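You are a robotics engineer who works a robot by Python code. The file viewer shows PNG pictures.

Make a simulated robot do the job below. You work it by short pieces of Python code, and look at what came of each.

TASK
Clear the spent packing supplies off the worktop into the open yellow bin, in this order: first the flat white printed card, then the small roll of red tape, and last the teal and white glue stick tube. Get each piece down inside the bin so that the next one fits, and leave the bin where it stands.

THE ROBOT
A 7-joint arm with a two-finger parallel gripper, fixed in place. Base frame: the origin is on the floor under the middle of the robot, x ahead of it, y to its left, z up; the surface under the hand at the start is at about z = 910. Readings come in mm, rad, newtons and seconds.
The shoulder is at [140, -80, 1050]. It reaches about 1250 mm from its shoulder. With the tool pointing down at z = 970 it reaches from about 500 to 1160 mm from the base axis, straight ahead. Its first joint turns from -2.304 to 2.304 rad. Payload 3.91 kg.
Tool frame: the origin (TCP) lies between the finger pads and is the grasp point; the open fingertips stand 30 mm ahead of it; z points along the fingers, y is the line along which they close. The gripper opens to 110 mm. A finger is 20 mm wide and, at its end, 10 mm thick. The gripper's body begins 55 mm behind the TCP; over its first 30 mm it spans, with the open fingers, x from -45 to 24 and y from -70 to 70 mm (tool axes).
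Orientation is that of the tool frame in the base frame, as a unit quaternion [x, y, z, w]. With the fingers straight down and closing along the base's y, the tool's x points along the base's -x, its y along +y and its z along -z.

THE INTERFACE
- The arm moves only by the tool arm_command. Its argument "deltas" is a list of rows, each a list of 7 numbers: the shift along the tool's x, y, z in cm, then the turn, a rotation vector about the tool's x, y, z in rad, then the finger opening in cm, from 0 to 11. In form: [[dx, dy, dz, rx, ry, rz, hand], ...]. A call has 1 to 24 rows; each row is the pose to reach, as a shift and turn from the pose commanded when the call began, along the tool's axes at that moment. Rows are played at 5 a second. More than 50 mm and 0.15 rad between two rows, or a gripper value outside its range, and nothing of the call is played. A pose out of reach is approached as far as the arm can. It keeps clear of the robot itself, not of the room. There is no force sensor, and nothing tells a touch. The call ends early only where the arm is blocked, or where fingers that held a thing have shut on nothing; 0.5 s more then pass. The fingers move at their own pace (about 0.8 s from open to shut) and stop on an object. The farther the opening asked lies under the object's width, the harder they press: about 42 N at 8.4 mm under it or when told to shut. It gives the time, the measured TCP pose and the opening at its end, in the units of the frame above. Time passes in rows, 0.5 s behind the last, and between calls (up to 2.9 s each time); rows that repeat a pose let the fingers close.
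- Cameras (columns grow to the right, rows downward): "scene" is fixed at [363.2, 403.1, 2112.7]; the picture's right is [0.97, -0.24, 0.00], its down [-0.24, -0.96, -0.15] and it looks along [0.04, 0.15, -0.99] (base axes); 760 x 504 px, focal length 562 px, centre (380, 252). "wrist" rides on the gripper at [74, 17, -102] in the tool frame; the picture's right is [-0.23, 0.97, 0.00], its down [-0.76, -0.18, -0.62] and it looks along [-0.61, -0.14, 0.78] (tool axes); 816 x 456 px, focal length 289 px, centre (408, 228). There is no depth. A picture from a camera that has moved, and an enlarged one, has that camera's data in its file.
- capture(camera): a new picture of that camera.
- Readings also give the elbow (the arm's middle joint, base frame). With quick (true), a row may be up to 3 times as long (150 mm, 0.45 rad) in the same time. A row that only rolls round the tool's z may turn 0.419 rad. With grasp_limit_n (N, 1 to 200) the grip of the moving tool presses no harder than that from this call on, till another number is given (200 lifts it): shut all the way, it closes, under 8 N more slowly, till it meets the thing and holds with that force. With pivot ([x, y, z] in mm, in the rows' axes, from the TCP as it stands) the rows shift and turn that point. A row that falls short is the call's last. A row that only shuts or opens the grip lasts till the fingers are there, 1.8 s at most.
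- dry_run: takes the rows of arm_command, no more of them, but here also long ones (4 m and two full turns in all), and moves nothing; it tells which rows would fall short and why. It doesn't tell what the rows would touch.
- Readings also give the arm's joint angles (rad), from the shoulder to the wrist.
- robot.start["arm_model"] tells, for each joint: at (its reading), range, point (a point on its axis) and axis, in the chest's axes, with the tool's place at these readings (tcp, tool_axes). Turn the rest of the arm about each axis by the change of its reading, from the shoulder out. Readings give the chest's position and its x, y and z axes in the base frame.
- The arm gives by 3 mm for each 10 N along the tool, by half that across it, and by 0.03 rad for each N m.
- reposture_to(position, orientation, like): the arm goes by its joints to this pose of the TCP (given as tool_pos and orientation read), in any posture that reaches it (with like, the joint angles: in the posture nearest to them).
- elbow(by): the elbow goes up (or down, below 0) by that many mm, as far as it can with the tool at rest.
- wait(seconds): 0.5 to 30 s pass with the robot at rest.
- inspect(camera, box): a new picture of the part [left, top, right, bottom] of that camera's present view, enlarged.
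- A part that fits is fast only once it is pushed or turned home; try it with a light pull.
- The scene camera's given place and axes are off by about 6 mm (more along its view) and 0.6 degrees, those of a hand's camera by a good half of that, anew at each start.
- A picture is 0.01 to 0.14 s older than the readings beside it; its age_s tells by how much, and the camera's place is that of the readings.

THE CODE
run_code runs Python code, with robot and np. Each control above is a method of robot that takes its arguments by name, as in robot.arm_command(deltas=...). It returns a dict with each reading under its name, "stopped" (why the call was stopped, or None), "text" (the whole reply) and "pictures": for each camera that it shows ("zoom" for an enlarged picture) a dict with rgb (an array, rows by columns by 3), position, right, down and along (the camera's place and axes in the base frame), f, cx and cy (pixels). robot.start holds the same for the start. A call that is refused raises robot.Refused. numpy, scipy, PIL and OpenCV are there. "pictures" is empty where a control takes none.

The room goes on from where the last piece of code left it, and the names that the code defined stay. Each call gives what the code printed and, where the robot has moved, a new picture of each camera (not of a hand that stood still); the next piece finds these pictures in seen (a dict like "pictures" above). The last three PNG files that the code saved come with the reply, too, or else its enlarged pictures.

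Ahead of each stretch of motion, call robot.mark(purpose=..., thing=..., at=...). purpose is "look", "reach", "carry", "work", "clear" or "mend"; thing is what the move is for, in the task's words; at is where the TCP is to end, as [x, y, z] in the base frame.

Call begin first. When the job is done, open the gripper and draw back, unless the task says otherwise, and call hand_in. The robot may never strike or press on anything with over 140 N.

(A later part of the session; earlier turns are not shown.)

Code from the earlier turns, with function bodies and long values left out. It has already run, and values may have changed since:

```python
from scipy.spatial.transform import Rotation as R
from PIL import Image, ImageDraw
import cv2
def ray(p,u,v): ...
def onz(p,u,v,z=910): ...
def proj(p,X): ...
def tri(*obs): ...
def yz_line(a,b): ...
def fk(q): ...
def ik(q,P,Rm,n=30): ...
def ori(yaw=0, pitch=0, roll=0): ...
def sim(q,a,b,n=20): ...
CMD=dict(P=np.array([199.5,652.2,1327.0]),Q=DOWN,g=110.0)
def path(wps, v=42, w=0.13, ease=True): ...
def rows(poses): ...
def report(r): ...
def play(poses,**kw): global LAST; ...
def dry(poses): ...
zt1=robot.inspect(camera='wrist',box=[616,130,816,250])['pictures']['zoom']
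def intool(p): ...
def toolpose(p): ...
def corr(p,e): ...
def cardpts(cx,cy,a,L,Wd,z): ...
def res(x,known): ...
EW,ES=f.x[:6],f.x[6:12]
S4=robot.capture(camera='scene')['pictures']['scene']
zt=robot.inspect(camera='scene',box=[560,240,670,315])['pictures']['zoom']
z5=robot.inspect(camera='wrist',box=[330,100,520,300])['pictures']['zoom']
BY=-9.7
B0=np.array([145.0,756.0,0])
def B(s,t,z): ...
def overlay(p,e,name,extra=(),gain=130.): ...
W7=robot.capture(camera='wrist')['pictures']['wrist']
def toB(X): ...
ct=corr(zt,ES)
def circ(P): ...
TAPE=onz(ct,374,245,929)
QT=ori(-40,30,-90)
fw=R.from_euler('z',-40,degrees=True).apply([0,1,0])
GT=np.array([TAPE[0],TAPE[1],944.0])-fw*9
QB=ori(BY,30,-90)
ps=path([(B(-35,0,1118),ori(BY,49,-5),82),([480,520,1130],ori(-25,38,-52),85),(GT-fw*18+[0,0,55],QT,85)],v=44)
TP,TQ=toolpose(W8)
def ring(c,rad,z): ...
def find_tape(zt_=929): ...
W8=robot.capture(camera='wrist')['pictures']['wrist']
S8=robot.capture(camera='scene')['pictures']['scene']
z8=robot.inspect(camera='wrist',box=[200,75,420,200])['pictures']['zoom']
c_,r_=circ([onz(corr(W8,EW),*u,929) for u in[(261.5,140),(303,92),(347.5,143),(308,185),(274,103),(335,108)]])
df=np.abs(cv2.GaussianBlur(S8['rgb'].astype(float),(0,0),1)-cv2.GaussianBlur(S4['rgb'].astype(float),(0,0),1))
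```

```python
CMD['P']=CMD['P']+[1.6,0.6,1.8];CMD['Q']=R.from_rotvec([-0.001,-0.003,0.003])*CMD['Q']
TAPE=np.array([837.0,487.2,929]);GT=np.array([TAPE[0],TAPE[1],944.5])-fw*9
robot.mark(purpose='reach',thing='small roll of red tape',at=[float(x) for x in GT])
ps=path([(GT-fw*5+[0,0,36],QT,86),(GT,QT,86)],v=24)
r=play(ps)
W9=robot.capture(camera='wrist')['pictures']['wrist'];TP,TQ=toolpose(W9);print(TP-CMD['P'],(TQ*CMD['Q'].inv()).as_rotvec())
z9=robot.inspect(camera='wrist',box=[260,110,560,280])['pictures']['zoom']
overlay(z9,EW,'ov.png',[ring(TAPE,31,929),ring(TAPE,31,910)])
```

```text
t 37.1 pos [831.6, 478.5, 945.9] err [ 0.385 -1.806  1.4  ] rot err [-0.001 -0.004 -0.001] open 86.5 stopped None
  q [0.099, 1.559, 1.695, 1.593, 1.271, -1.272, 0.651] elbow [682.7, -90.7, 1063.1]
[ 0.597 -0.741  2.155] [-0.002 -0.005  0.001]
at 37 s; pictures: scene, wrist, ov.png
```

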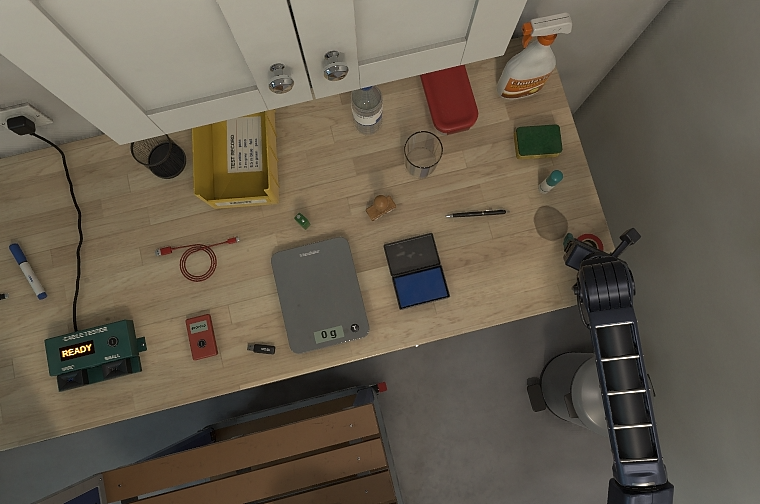

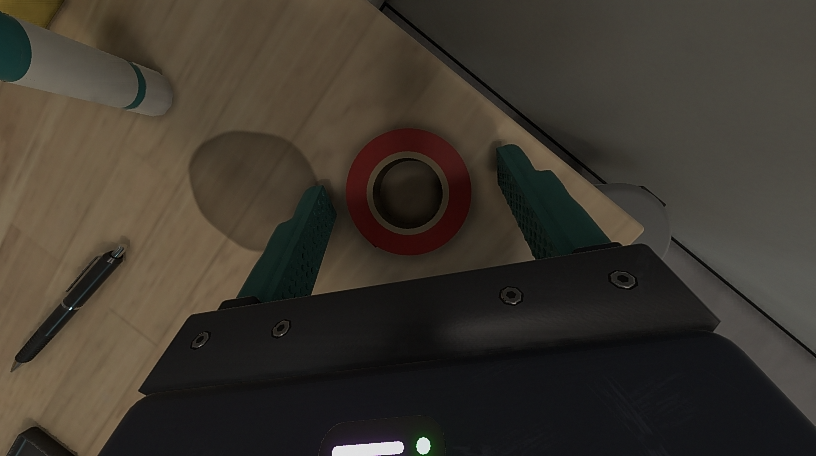

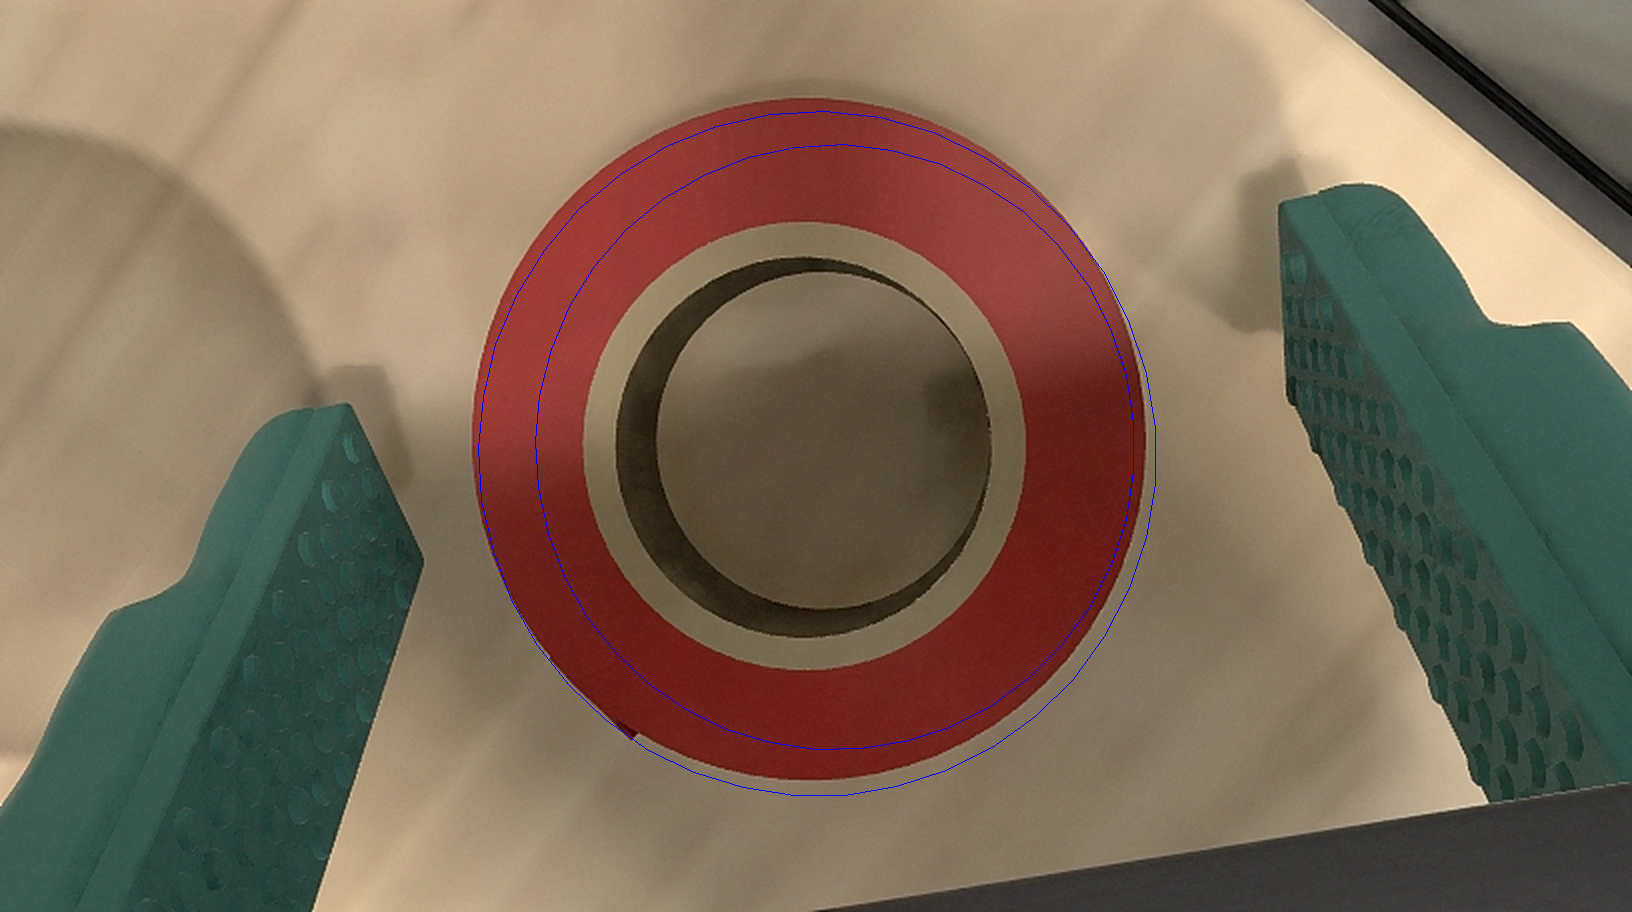

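```python
CMD['P']=CMD['P']+[0.5,-1.2,1.8];CMD['Q']=R.from_rotvec([-0.001,-0.003,0])*CMD['Q']
G=GT+[-0.3,1.0,-0.7]
r=play([(G,QT,74),(G,QT,0)],grasp_limit_n=20)
assert 55<r['opening']<66
ZT=r['tool_pos'][2]
robot.mark(purpose='carry',thing='small roll of red tape',at=[float(x) for x in B(172,0,947)])
ps=path([(G+[-4,-2,45],QT,0),([640,490,1070],ori(-31,30,-90),0),([290,600,1075],ori(-16,30,-90),0),(B(-80,0,1052),QB,0)],v=44)
dry(ps)
r=play(ps)
W10=robot.capture(camera='wrist')['pictures']['wrist'];TP,TQ=toolpose(W10);print(TP-CMD['P'],(TQ*CMD['Q'].inv()).as_rotvec())
overlay(W10,EW,'ov.png')
```

```text
t 39.3 pos [830.2, 481.0, 943.8] err [-0.715 -0.306  0.   ] rot err [-0.002  0.003 -0.002] open 59.5 stopped None
  q [0.096, 1.56, 1.693, 1.588, 1.276, -1.271, 0.651] elbow [680.7, -87.4, 1062.0]
20 rows: every row is in reach
t 44.0 pos [132.6, 676.0, 1053.9] err [ 1.079 -1.144  1.9  ] rot err [-0.002  0.009  0.002] open 59.5 stopped None
  q [-0.675, 1.326, 1.726, 1.895, 1.367, -1.442, 1.218] elbow [523.4, 280.8, 1187.6]
[ 0.845 -0.798  0.827] [0.    0.009 0.   ]
at 44 s; pictures: scene, wrist, ov.png
```

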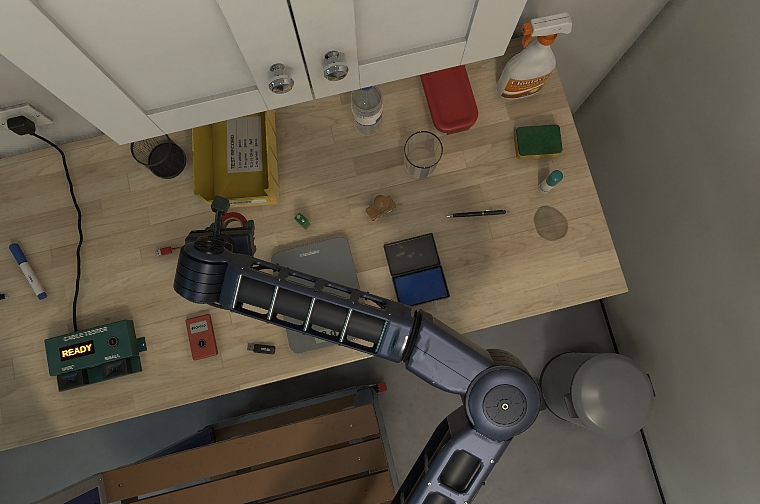

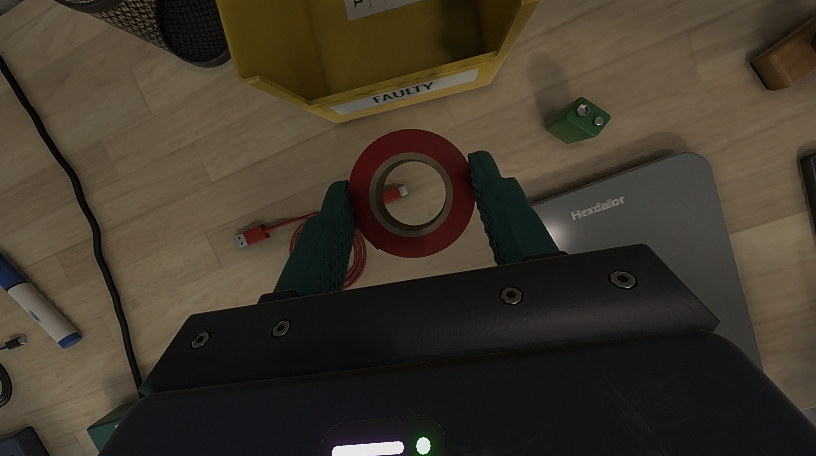

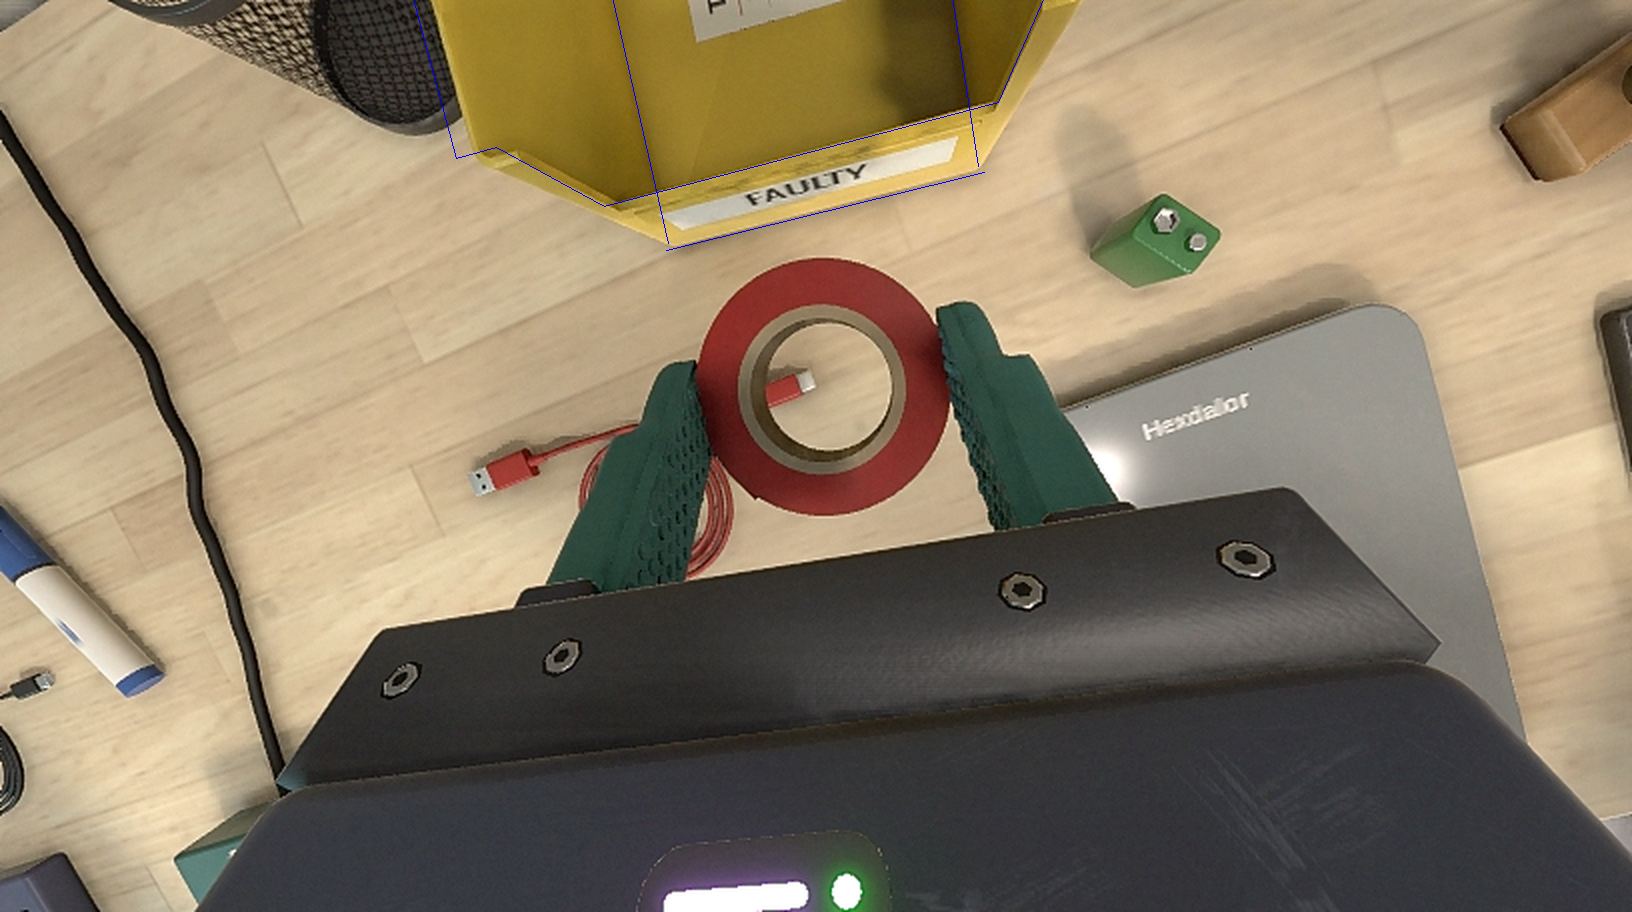

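```python
CMD['P']=CMD['P']+[0.9,-0.9,1.0];CMD['Q']=R.from_rotvec([0,0.005,0])*CMD['Q']
ps=path([(B(-10,1,1033),QB,0),(B(45,1,1024),QB,0),(B(130,1,985),QB,0),(B(168,1,960),QB,0),(B(172,1,947),QB,0)],v=32)
dry(ps)
r=play(ps)
W11=robot.capture(camera='wrist')['pictures']['wrist'];TP,TQ=toolpose(W11);print(TP-CMD['P'],(TQ*CMD['Q'].inv()).as_rotvec())
```

```text
11 rows: every row is in reach
t 46.6 pos [173.0, 927.9, 950.1] err [-1.966  2.527  3.1  ] rot err [ 0.004 -0.002  0.   ] open 59.5 stopped None
  q [-0.977, 1.473, 1.573, 1.199, 1.279, -1.241, 0.834] elbow [406.9, 391.4, 1102.7]
[-1.182  1.538  2.205] [ 0.002 -0.002 -0.   ]
at 47 s; pictures: scene, wrist
```

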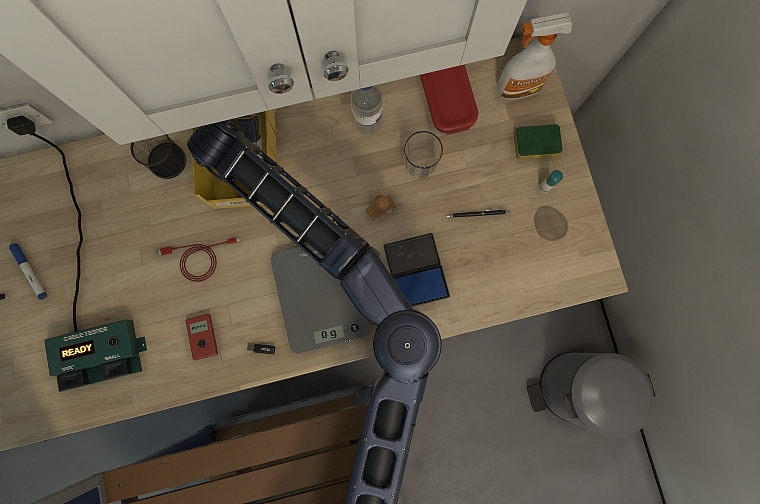

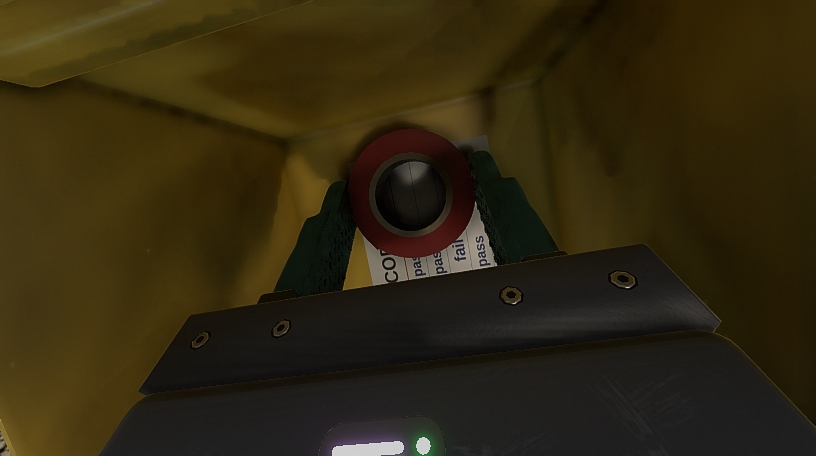

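```python
zg2=robot.inspect(camera='scene',box=[495,140,610,216])['pictures']['zoom'];cg=corr(zg2,ES)
print('bottom',onz(cg,323,320,910),'top',[onz(cg,410,236,h) for h in(1000,1008)],tri((cg,410,236),(corr(z5,EW),565,163)))
GL=onz(cg,410,236,1005)
ex=[ring(GL,12,910),ring(GL,12,1005)]
overlay(zg2,ES,'ov.png',ex);overlay(W9,EW,'ov2.png',ex)
QG=ori(-40,60,-90);QL=ori(BY,30,90)
axg=QG.apply([0,0,1]);GG=np.array([GL[0],GL[1],956.])-axg*23.6
PRE=GG-fw*48+[0,0,22]
ps=path([(B(155,1,982),QB,72),(B(60,1,1022),QB,72),(B(0,1,1042),ori(BY,32,-90),70),(B(-70,20,1080),ori(BY-2,36,-90),66),([450,560,1080],ori(-27,48,-90),60),(PRE,QG,60)],v=44)
dry(ps)
print(robot.dry_run(deltas=rows(ps[::2]+[(GG,QG,60),(GG+[0,0,60],QG,0),(np.array([600,570,1090]),ori(-30,50,-40),0),(np.array([330,600,1090]),ori(-18,38,35),0),(B(-85,0,1052),QL,0),(B(50,0,1025),QL,0),(B(88,0,947),QL,0)]))['text'])
```

```text
bottom [786.315 640.063 910.   ] top [array([ 788.107,  641.57 , 1000.   ]), array([ 785.037,  639.866, 1008.   ])] (array([ 786.412,  639.686, 1006.702]), [1.0, 1.0])
23 rows: every row is in reach
every row is in reach
at 47 s; pictures: scene, wrist, ov.png, ov2.png
```

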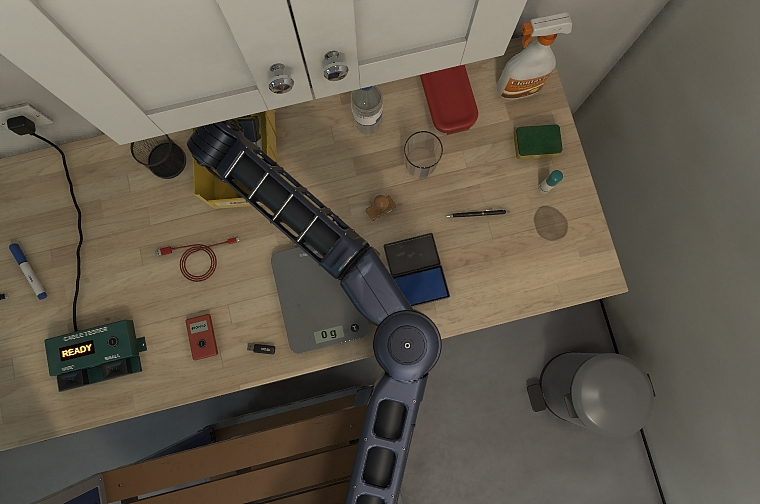

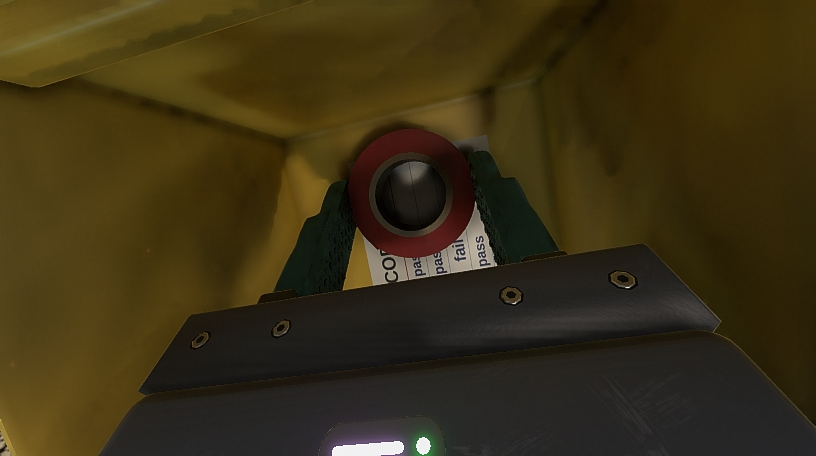

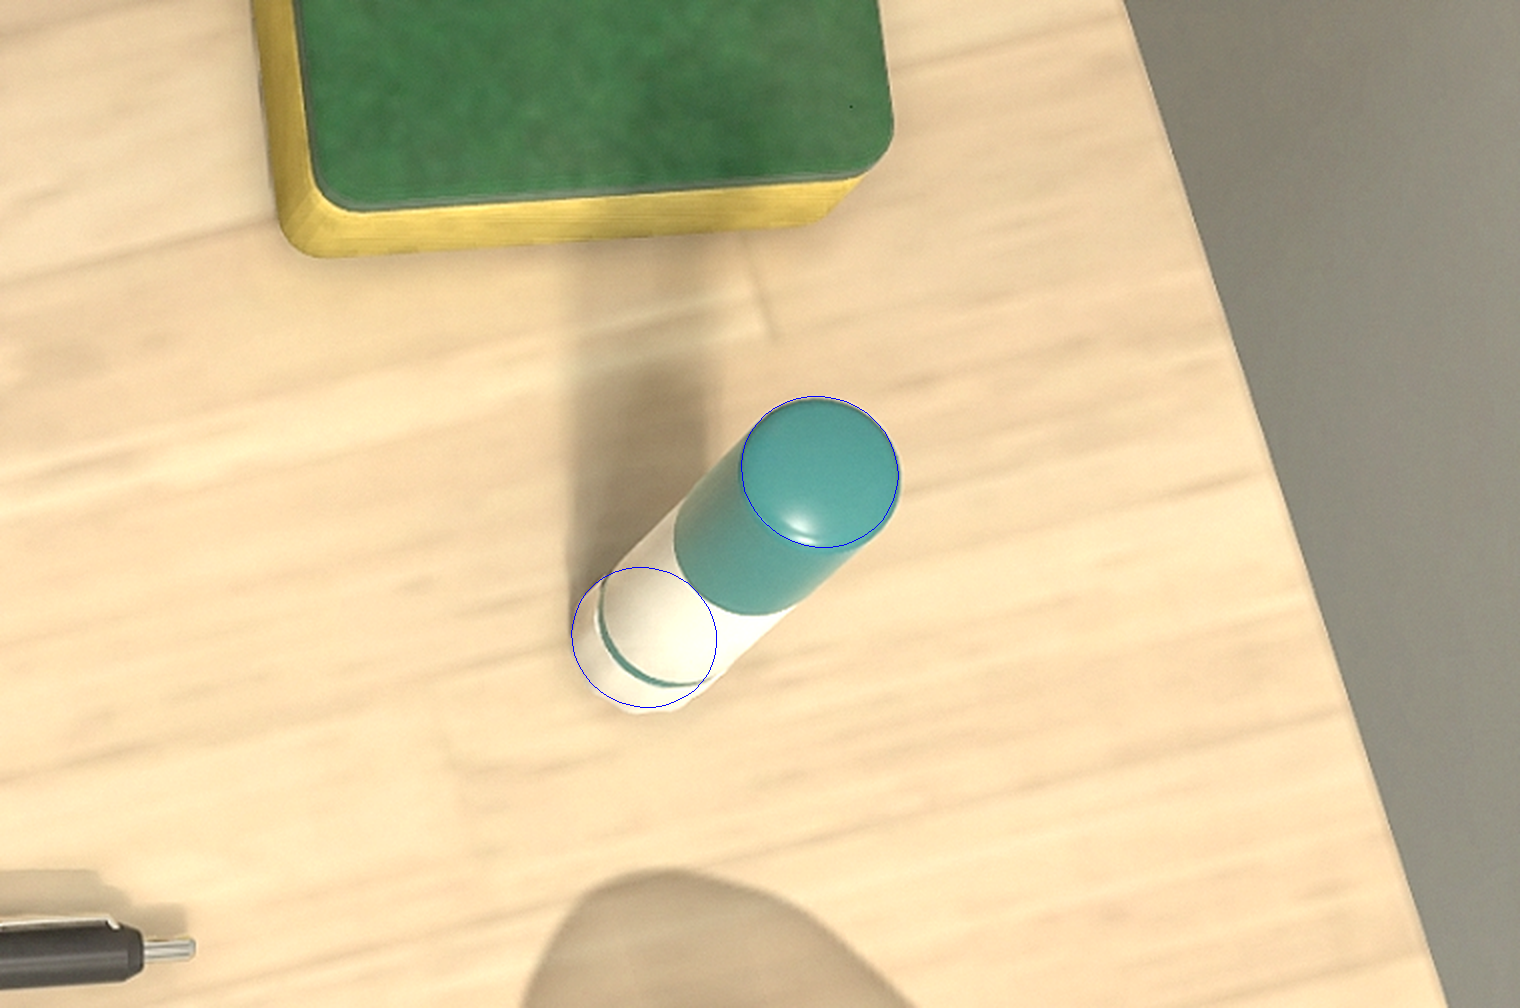

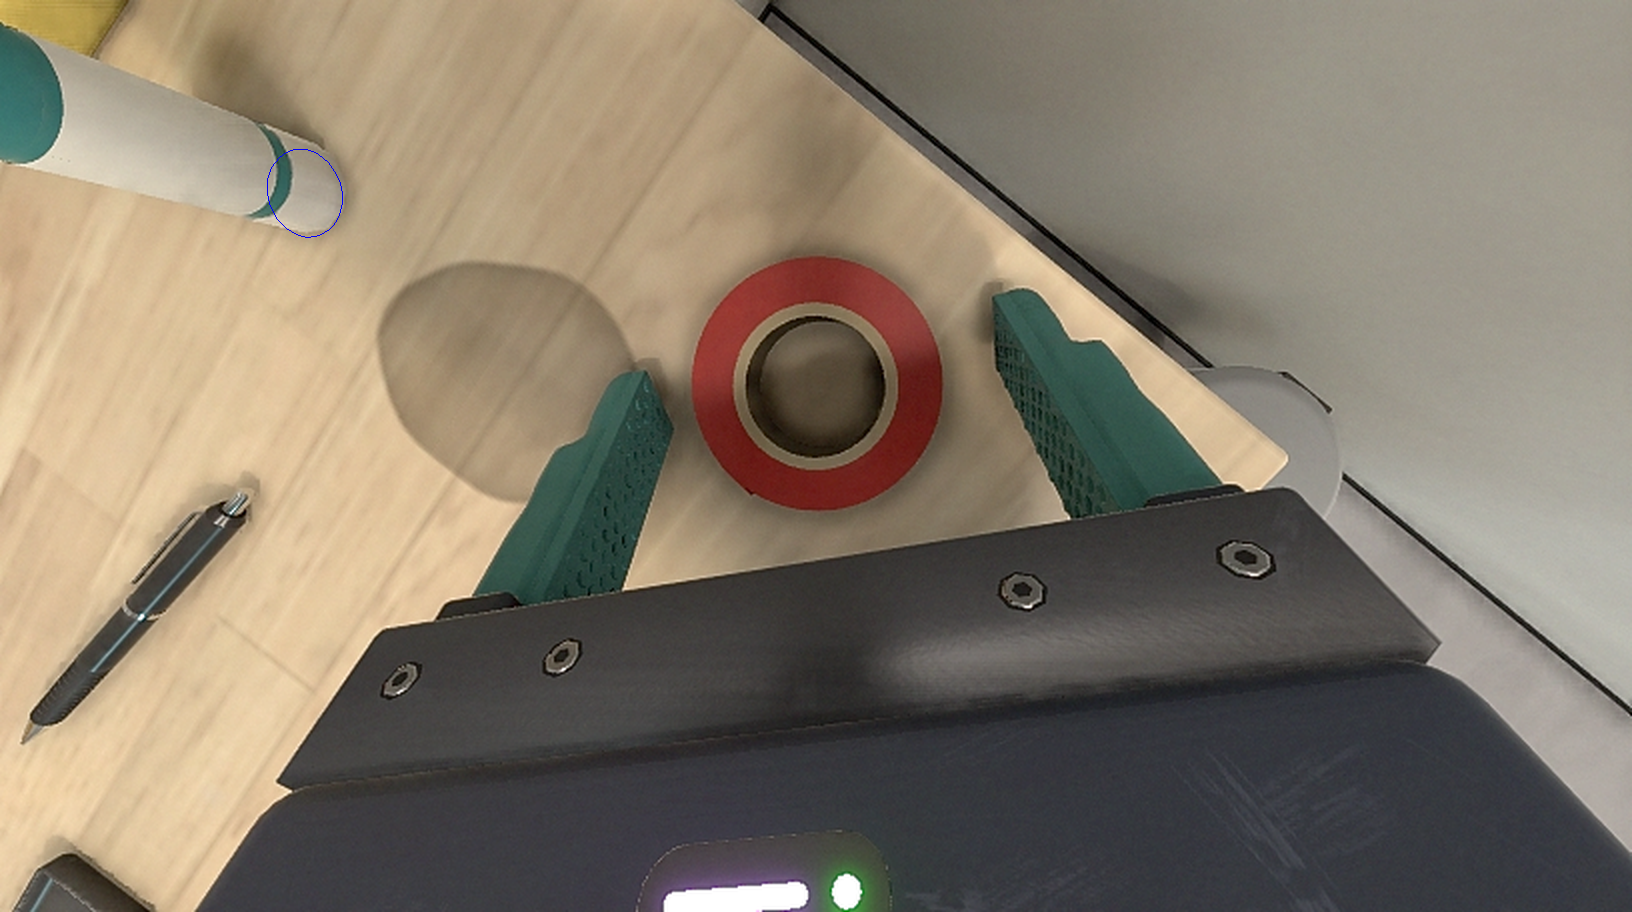

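```python
CMD['P']=CMD['P']+[-1.0,1.5,1.5]
P=CMD['P']+[0,0,-1.5]
robot.mark(purpose='clear',thing='small roll of red tape',at=[float(x) for x in B(155,1,982)])
r=play([(P,QB,0),(P,QB,74),(P+[0,0,6],QB,74),(B(167,1,968),QB,74)])
Image.fromarray(robot.capture(camera='wrist')['pictures']['wrist']['rgb']).save('released.png')
GL=np.array([786.0,641.2,1006]);GG=np.array([GL[0],GL[1],956.])-axg*23.6;PRE=GG-fw*52+[0,0,24]
robot.mark(purpose='reach',thing='teal and white glue stick tube',at=[float(x) for x in GG])
ps=path([(B(140,1,990),QB,74),(B(60,1,1022),QB,72),(B(0,1,1042),ori(BY,32,-90),70),(B(-70,20,1080),ori(BY-2,36,-90),66),([450,560,1080],ori(-27,48,-90),60),(PRE,QG,60)],v=44)
dry(ps)
r=play(ps)
W12=robot.capture(camera='wrist')['pictures']['wrist'];TP,TQ=toolpose(W12);print(TP-CMD['P'],(TQ*CMD['Q'].inv()).as_rotvec())
z12=robot.inspect(camera='wrist',box=[230,0,590,220])['pictures']['zoom']
overlay(z12,EW,'ov.png',[ring(GL,12.5,910),ring(GL,12.5,1005)])
```

```text
t 48.4 pos [173.7, 919.5, 968.7] err [-0.423 -0.944  0.7  ] rot err [ 0.004 -0.002  0.   ] open 74.3 stopped None
  q [-0.963, 1.449, 1.58, 1.223, 1.297, -1.257, 0.843] elbow [411.7, 385.9, 1115.9]
23 rows: every row is in reach
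t 53.4 pos [738.8, 587.5, 994.7] err [-0.638  1.791  2.9  ] rot err [0.    0.002 0.001] open 61.5 stopped None
  q [0.019, 1.541, 1.632, 1.789, 0.705, -1.031, 1.145] elbow [681.3, -43.4, 1069.5]
[-0.011  2.501  2.622] [0.003 0.002 0.002]
at 53 s; pictures: scene, wrist, released.png, ov.png
```

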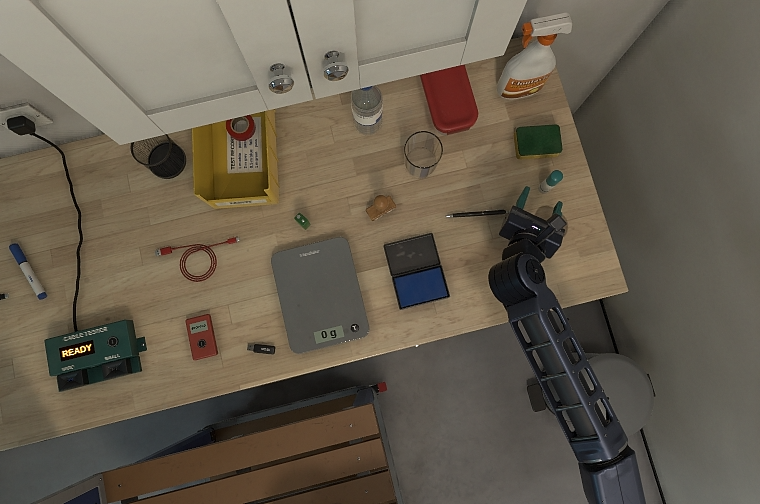

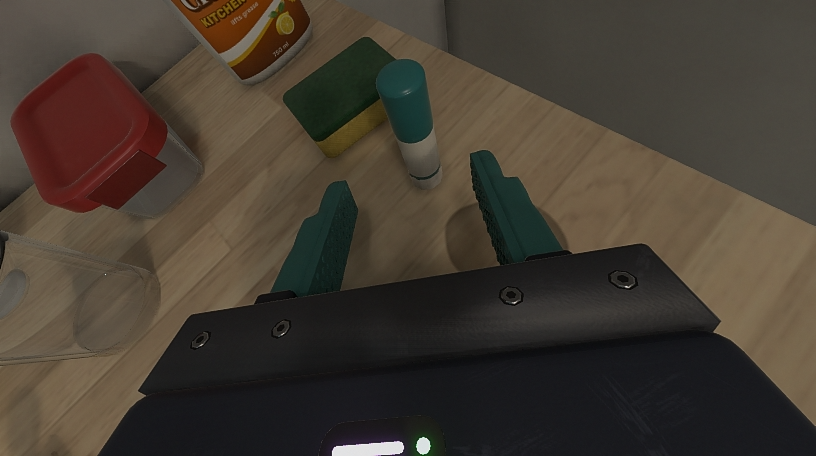

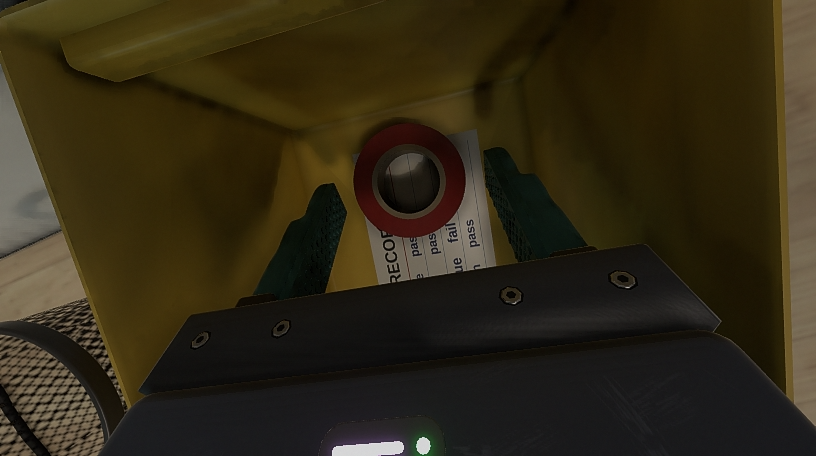

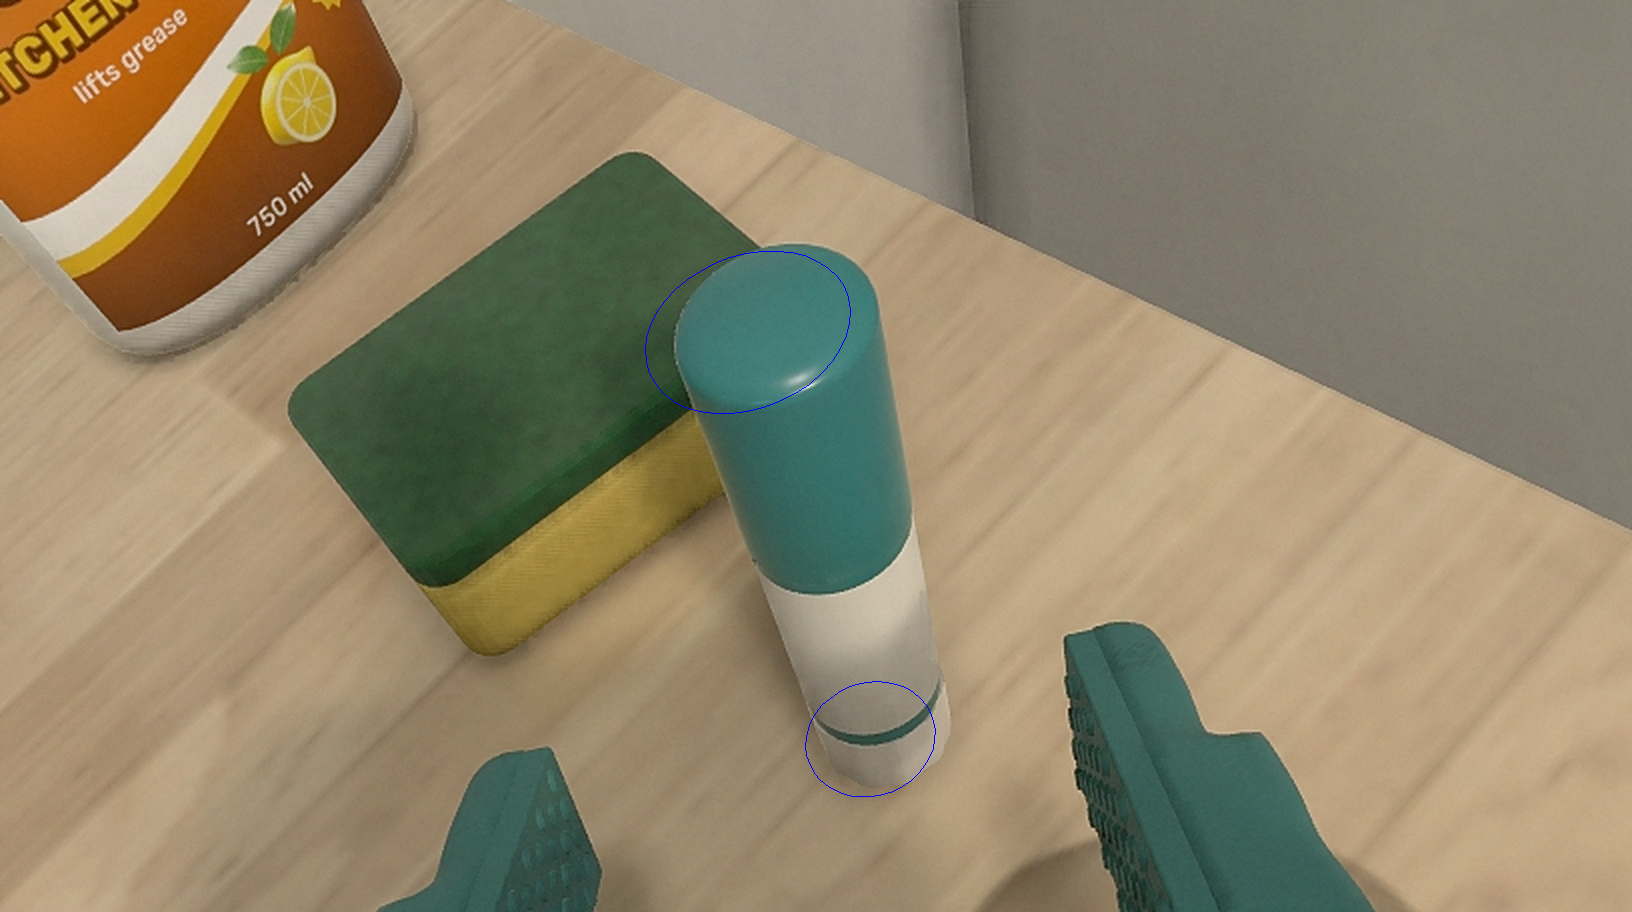

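```python
c12=corr(z12,EW)
a,b=onz(c12,442,365,910),onz(c12,388,163,1005);print(a,b)
GL=(a+b)/2
CMD['P']=CMD['P']+[-0.3,2.1,2.7];CMD['Q']=R.from_rotvec([0.0015,0.001,0.001])*CMD['Q']
GG=np.array([GL[0],GL[1],955.])-axg*23.3
ps=path([(GG,QG,46)],v=22)
r=play(ps)
W13=robot.capture(camera='wrist')['pictures']['wrist'];TP,TQ=toolpose(W13);print(TP-CMD['P'],(TQ*CMD['Q'].inv()).as_rotvec())
z13=robot.inspect(camera='wrist',box=[260,90,540,250])['pictures']['zoom']
overlay(z13,EW,'ov.png',[ring(GL,12.5,910),ring(GL,12.5,1005)])
```

```text
[789.002 640.229 910.   ] [ 788.397  638.509 1005.   ]
t 54.9 pos [774.1, 623.1, 963.1] err [-1.629 -0.812 -3.55 ] rot err [-0.003 -0.006 -0.001] open 46.1 stopped None
  q [-0.04, 1.573, 1.602, 1.655, 0.682, -0.962, 1.103] elbow [678.9, -12.7, 1051.5]
[-0.047 -0.733 -2.923] [-0.004 -0.006  0.002]
at 55 s; pictures: scene, wrist, ov.png
```

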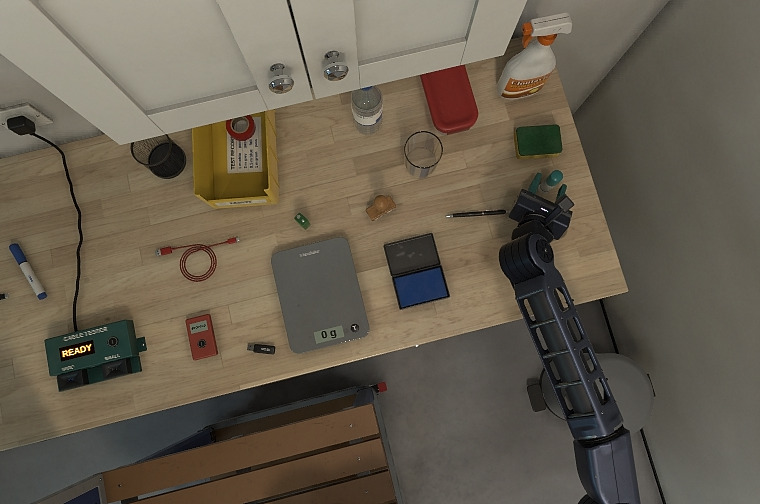

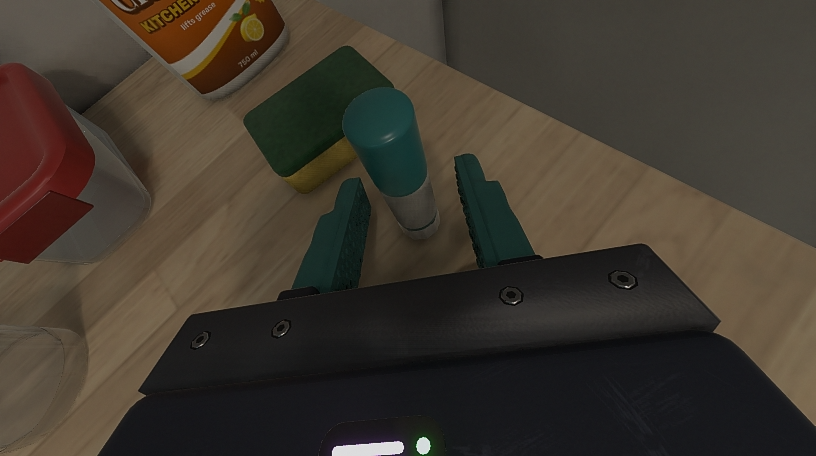

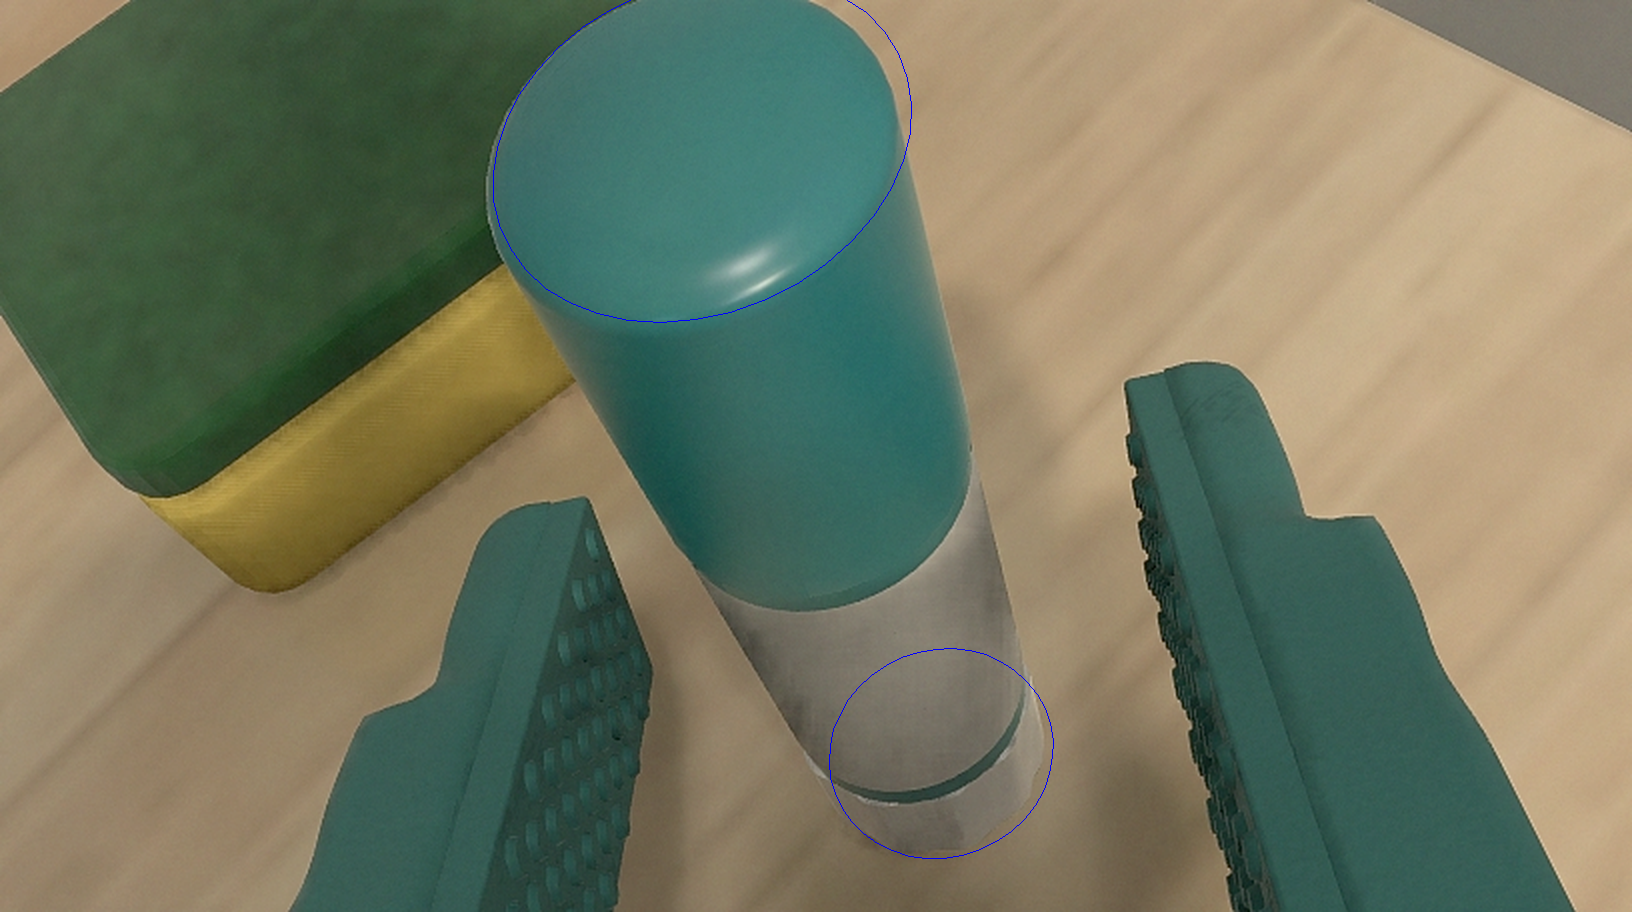

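```python
print('tape in bin',toB(onz(corr(seen['scene'],ES),240.5,125.5,932)))
CMD['P']=CMD['P']+[-0.6,-0.8,-3.0];CMD['Q']=R.from_rotvec([-0.002,-0.003,0])*CMD['Q']
G=CMD['P'].copy()
r=play([(G,CMD['Q'],0)],grasp_limit_n=16)
assert 20<r['opening']<28
robot.mark(purpose='carry',thing='teal and white glue stick tube',at=[float(x) for x in B(88,1,947)])
ps=path([(G+[-3,-4,40],ori(-40,60,-88),0),([620,570,1085],ori(-31,50,-48),0),([330,590,1092],ori(-18,38,15),0),(B(-110,30,1072),ori(-11,31,56),0)],v=45,w=0.146)
dry(ps)
r=play(ps)
W14=robot.capture(camera='wrist')['pictures']['wrist'];TP,TQ=toolpose(W14);print(TP-CMD['P'],(TQ*CMD['Q'].inv()).as_rotvec())
# the stick's expected outline in the hand
bd=np.array([-0.866,0,0.5]);nn=np.array([0.5,0,0.866])
def stick(TP,TQ):return [[TP+TQ.apply(np.array([0,0,24.4])+bd*l+12.5*(np.cos(a)*nn+np.sin(a)*np.array([0,1,0]))) for a in np.linspace(0,2*np.pi,31)] for l in(41.2,-54)]
overlay(W14,EW,'ov.png',stick(TP,TQ))
```

```text
tape in bin [179.817  -2.749 932.   ]
t 56.9 pos [774.4, 623.1, 963.3] err [-0.729 -0.012 -0.35 ] rot err [ 0.    -0.001  0.001] open 23.5 stopped None
  q [-0.04, 1.571, 1.602, 1.655, 0.684, -0.96, 1.103] elbow [678.9, -12.7, 1051.5]
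23 rows: every row is in reach
t 62.0 pos [160.0, 639.7, 1071.5] err [ 3.963 -2.818 -0.5  ] rot err [ 0.002  0.002 -0.001] open 23.5 stopped None
  q [-0.567, 0.969, 1.524, 1.976, 1.587, -1.091, -1.272] elbow [490.4, 200.5, 1356.2]
[ 3.345 -0.325  0.321] [0.002 0.003 0.   ]
at 62 s; pictures: scene, wrist, ov.png
```

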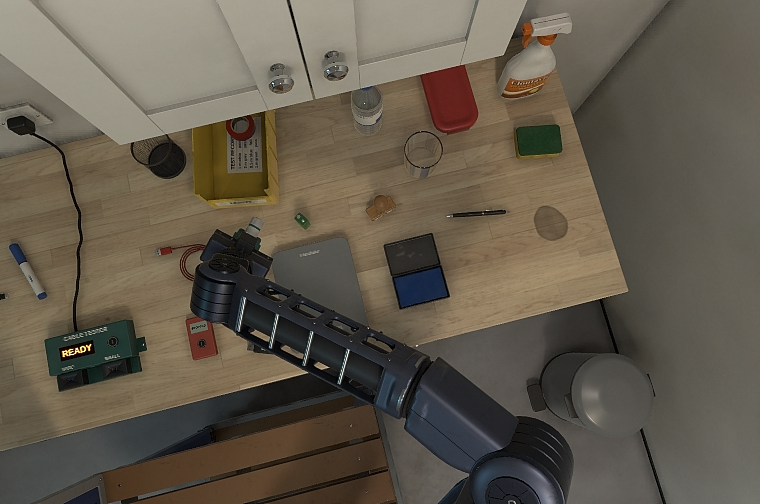

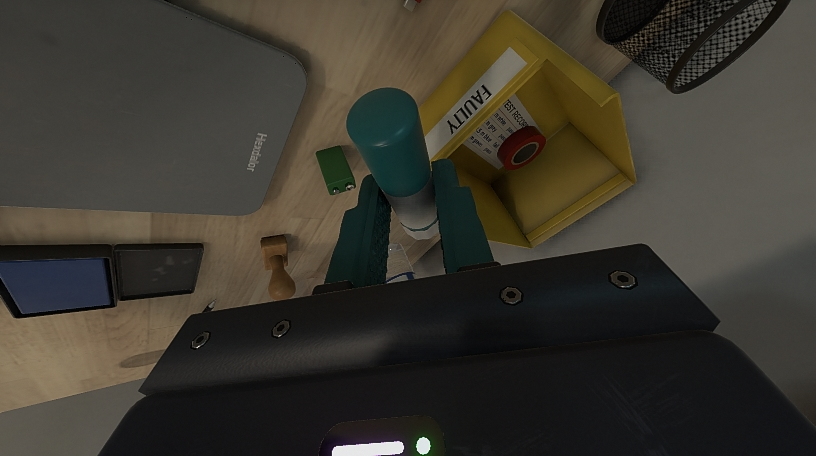

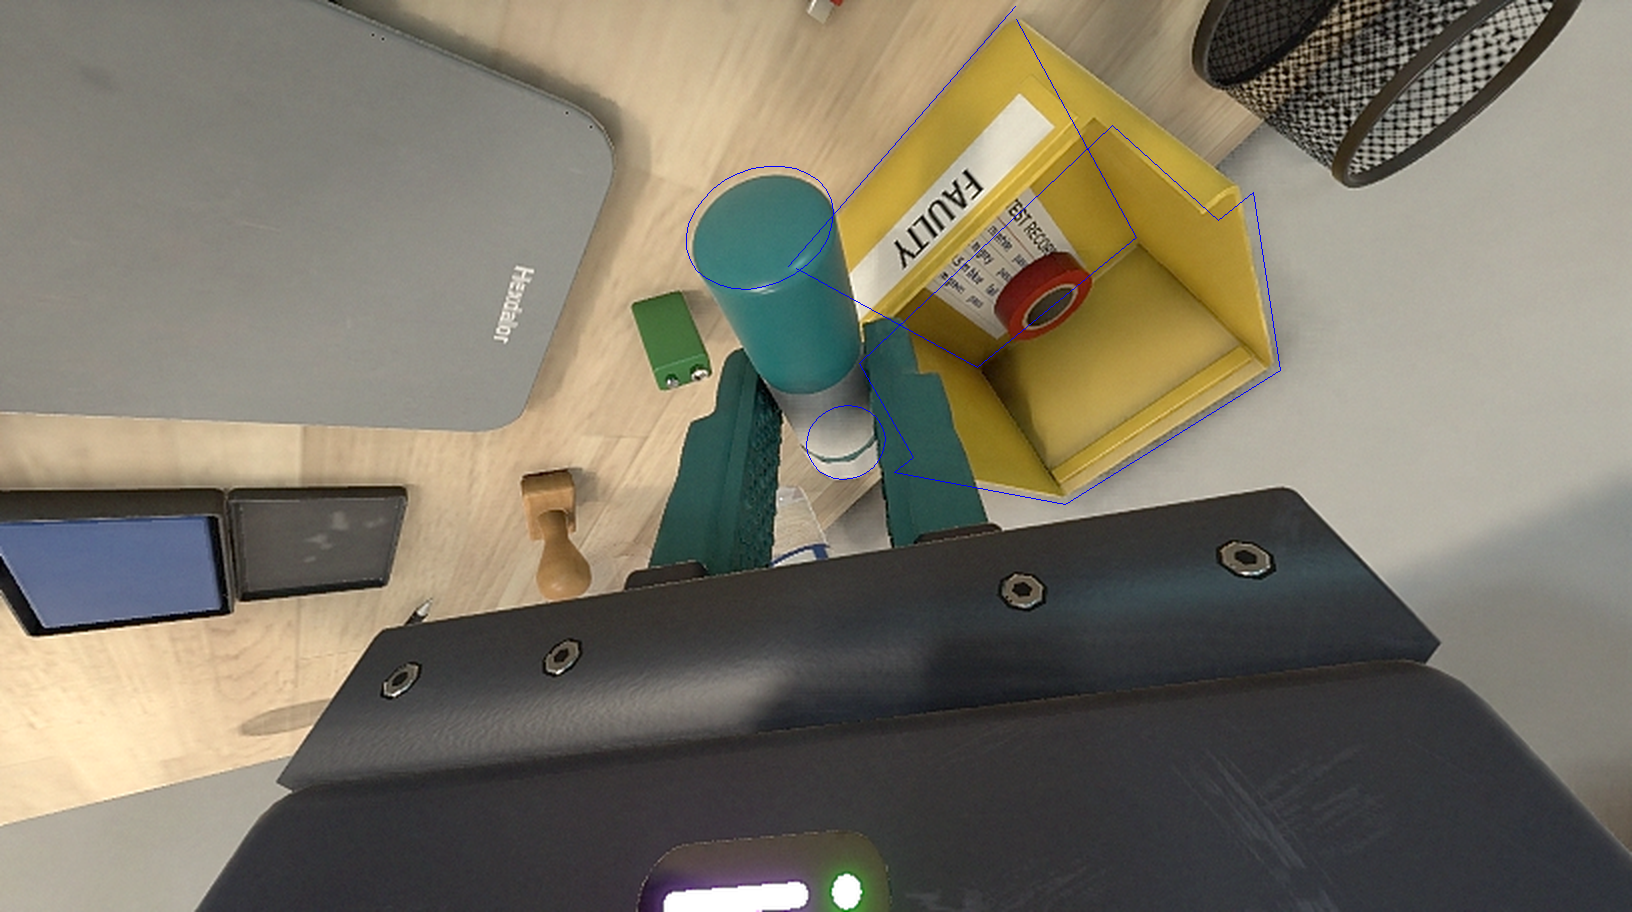

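```python
CMD['P']=CMD['P']+[2.5,-1.0,0]
ps=path([(B(-40,4,1045),ori(BY,30,84),0),(B(10,1,1033),QL,0),(B(52,1,1026),QL,0),(B(78,1,996),QL,0),(B(87,1,964),QL,0),(B(88,1,947),QL,0)],v=28)
dry(ps)
r=play(ps)
W15=robot.capture(camera='wrist')['pictures']['wrist'];TP,TQ=toolpose(W15);print(TP-CMD['P'],(TQ*CMD['Q'].inv()).as_rotvec(),toB(TP))
overlay(W15,EW,'ov.png',stick(TP,TQ),gain=100.)
```

```text
13 rows: every row is in reach
t 64.9 pos [158.7, 842.2, 951.0] err [-2.113 -0.373  4.   ] rot err [ 0.002 -0.001 -0.001] open 23.5 stopped None
  q [-0.885, 1.22, 1.297, 1.492, 1.487, -1.042, -2.08] elbow [431.4, 343.4, 1226.5]
[-2.588 -0.351  2.007] [ 0.001 -0.002  0.001] [ 87.218  -1.492 949.007]
at 65 s; pictures: scene, wrist, ov.png
```

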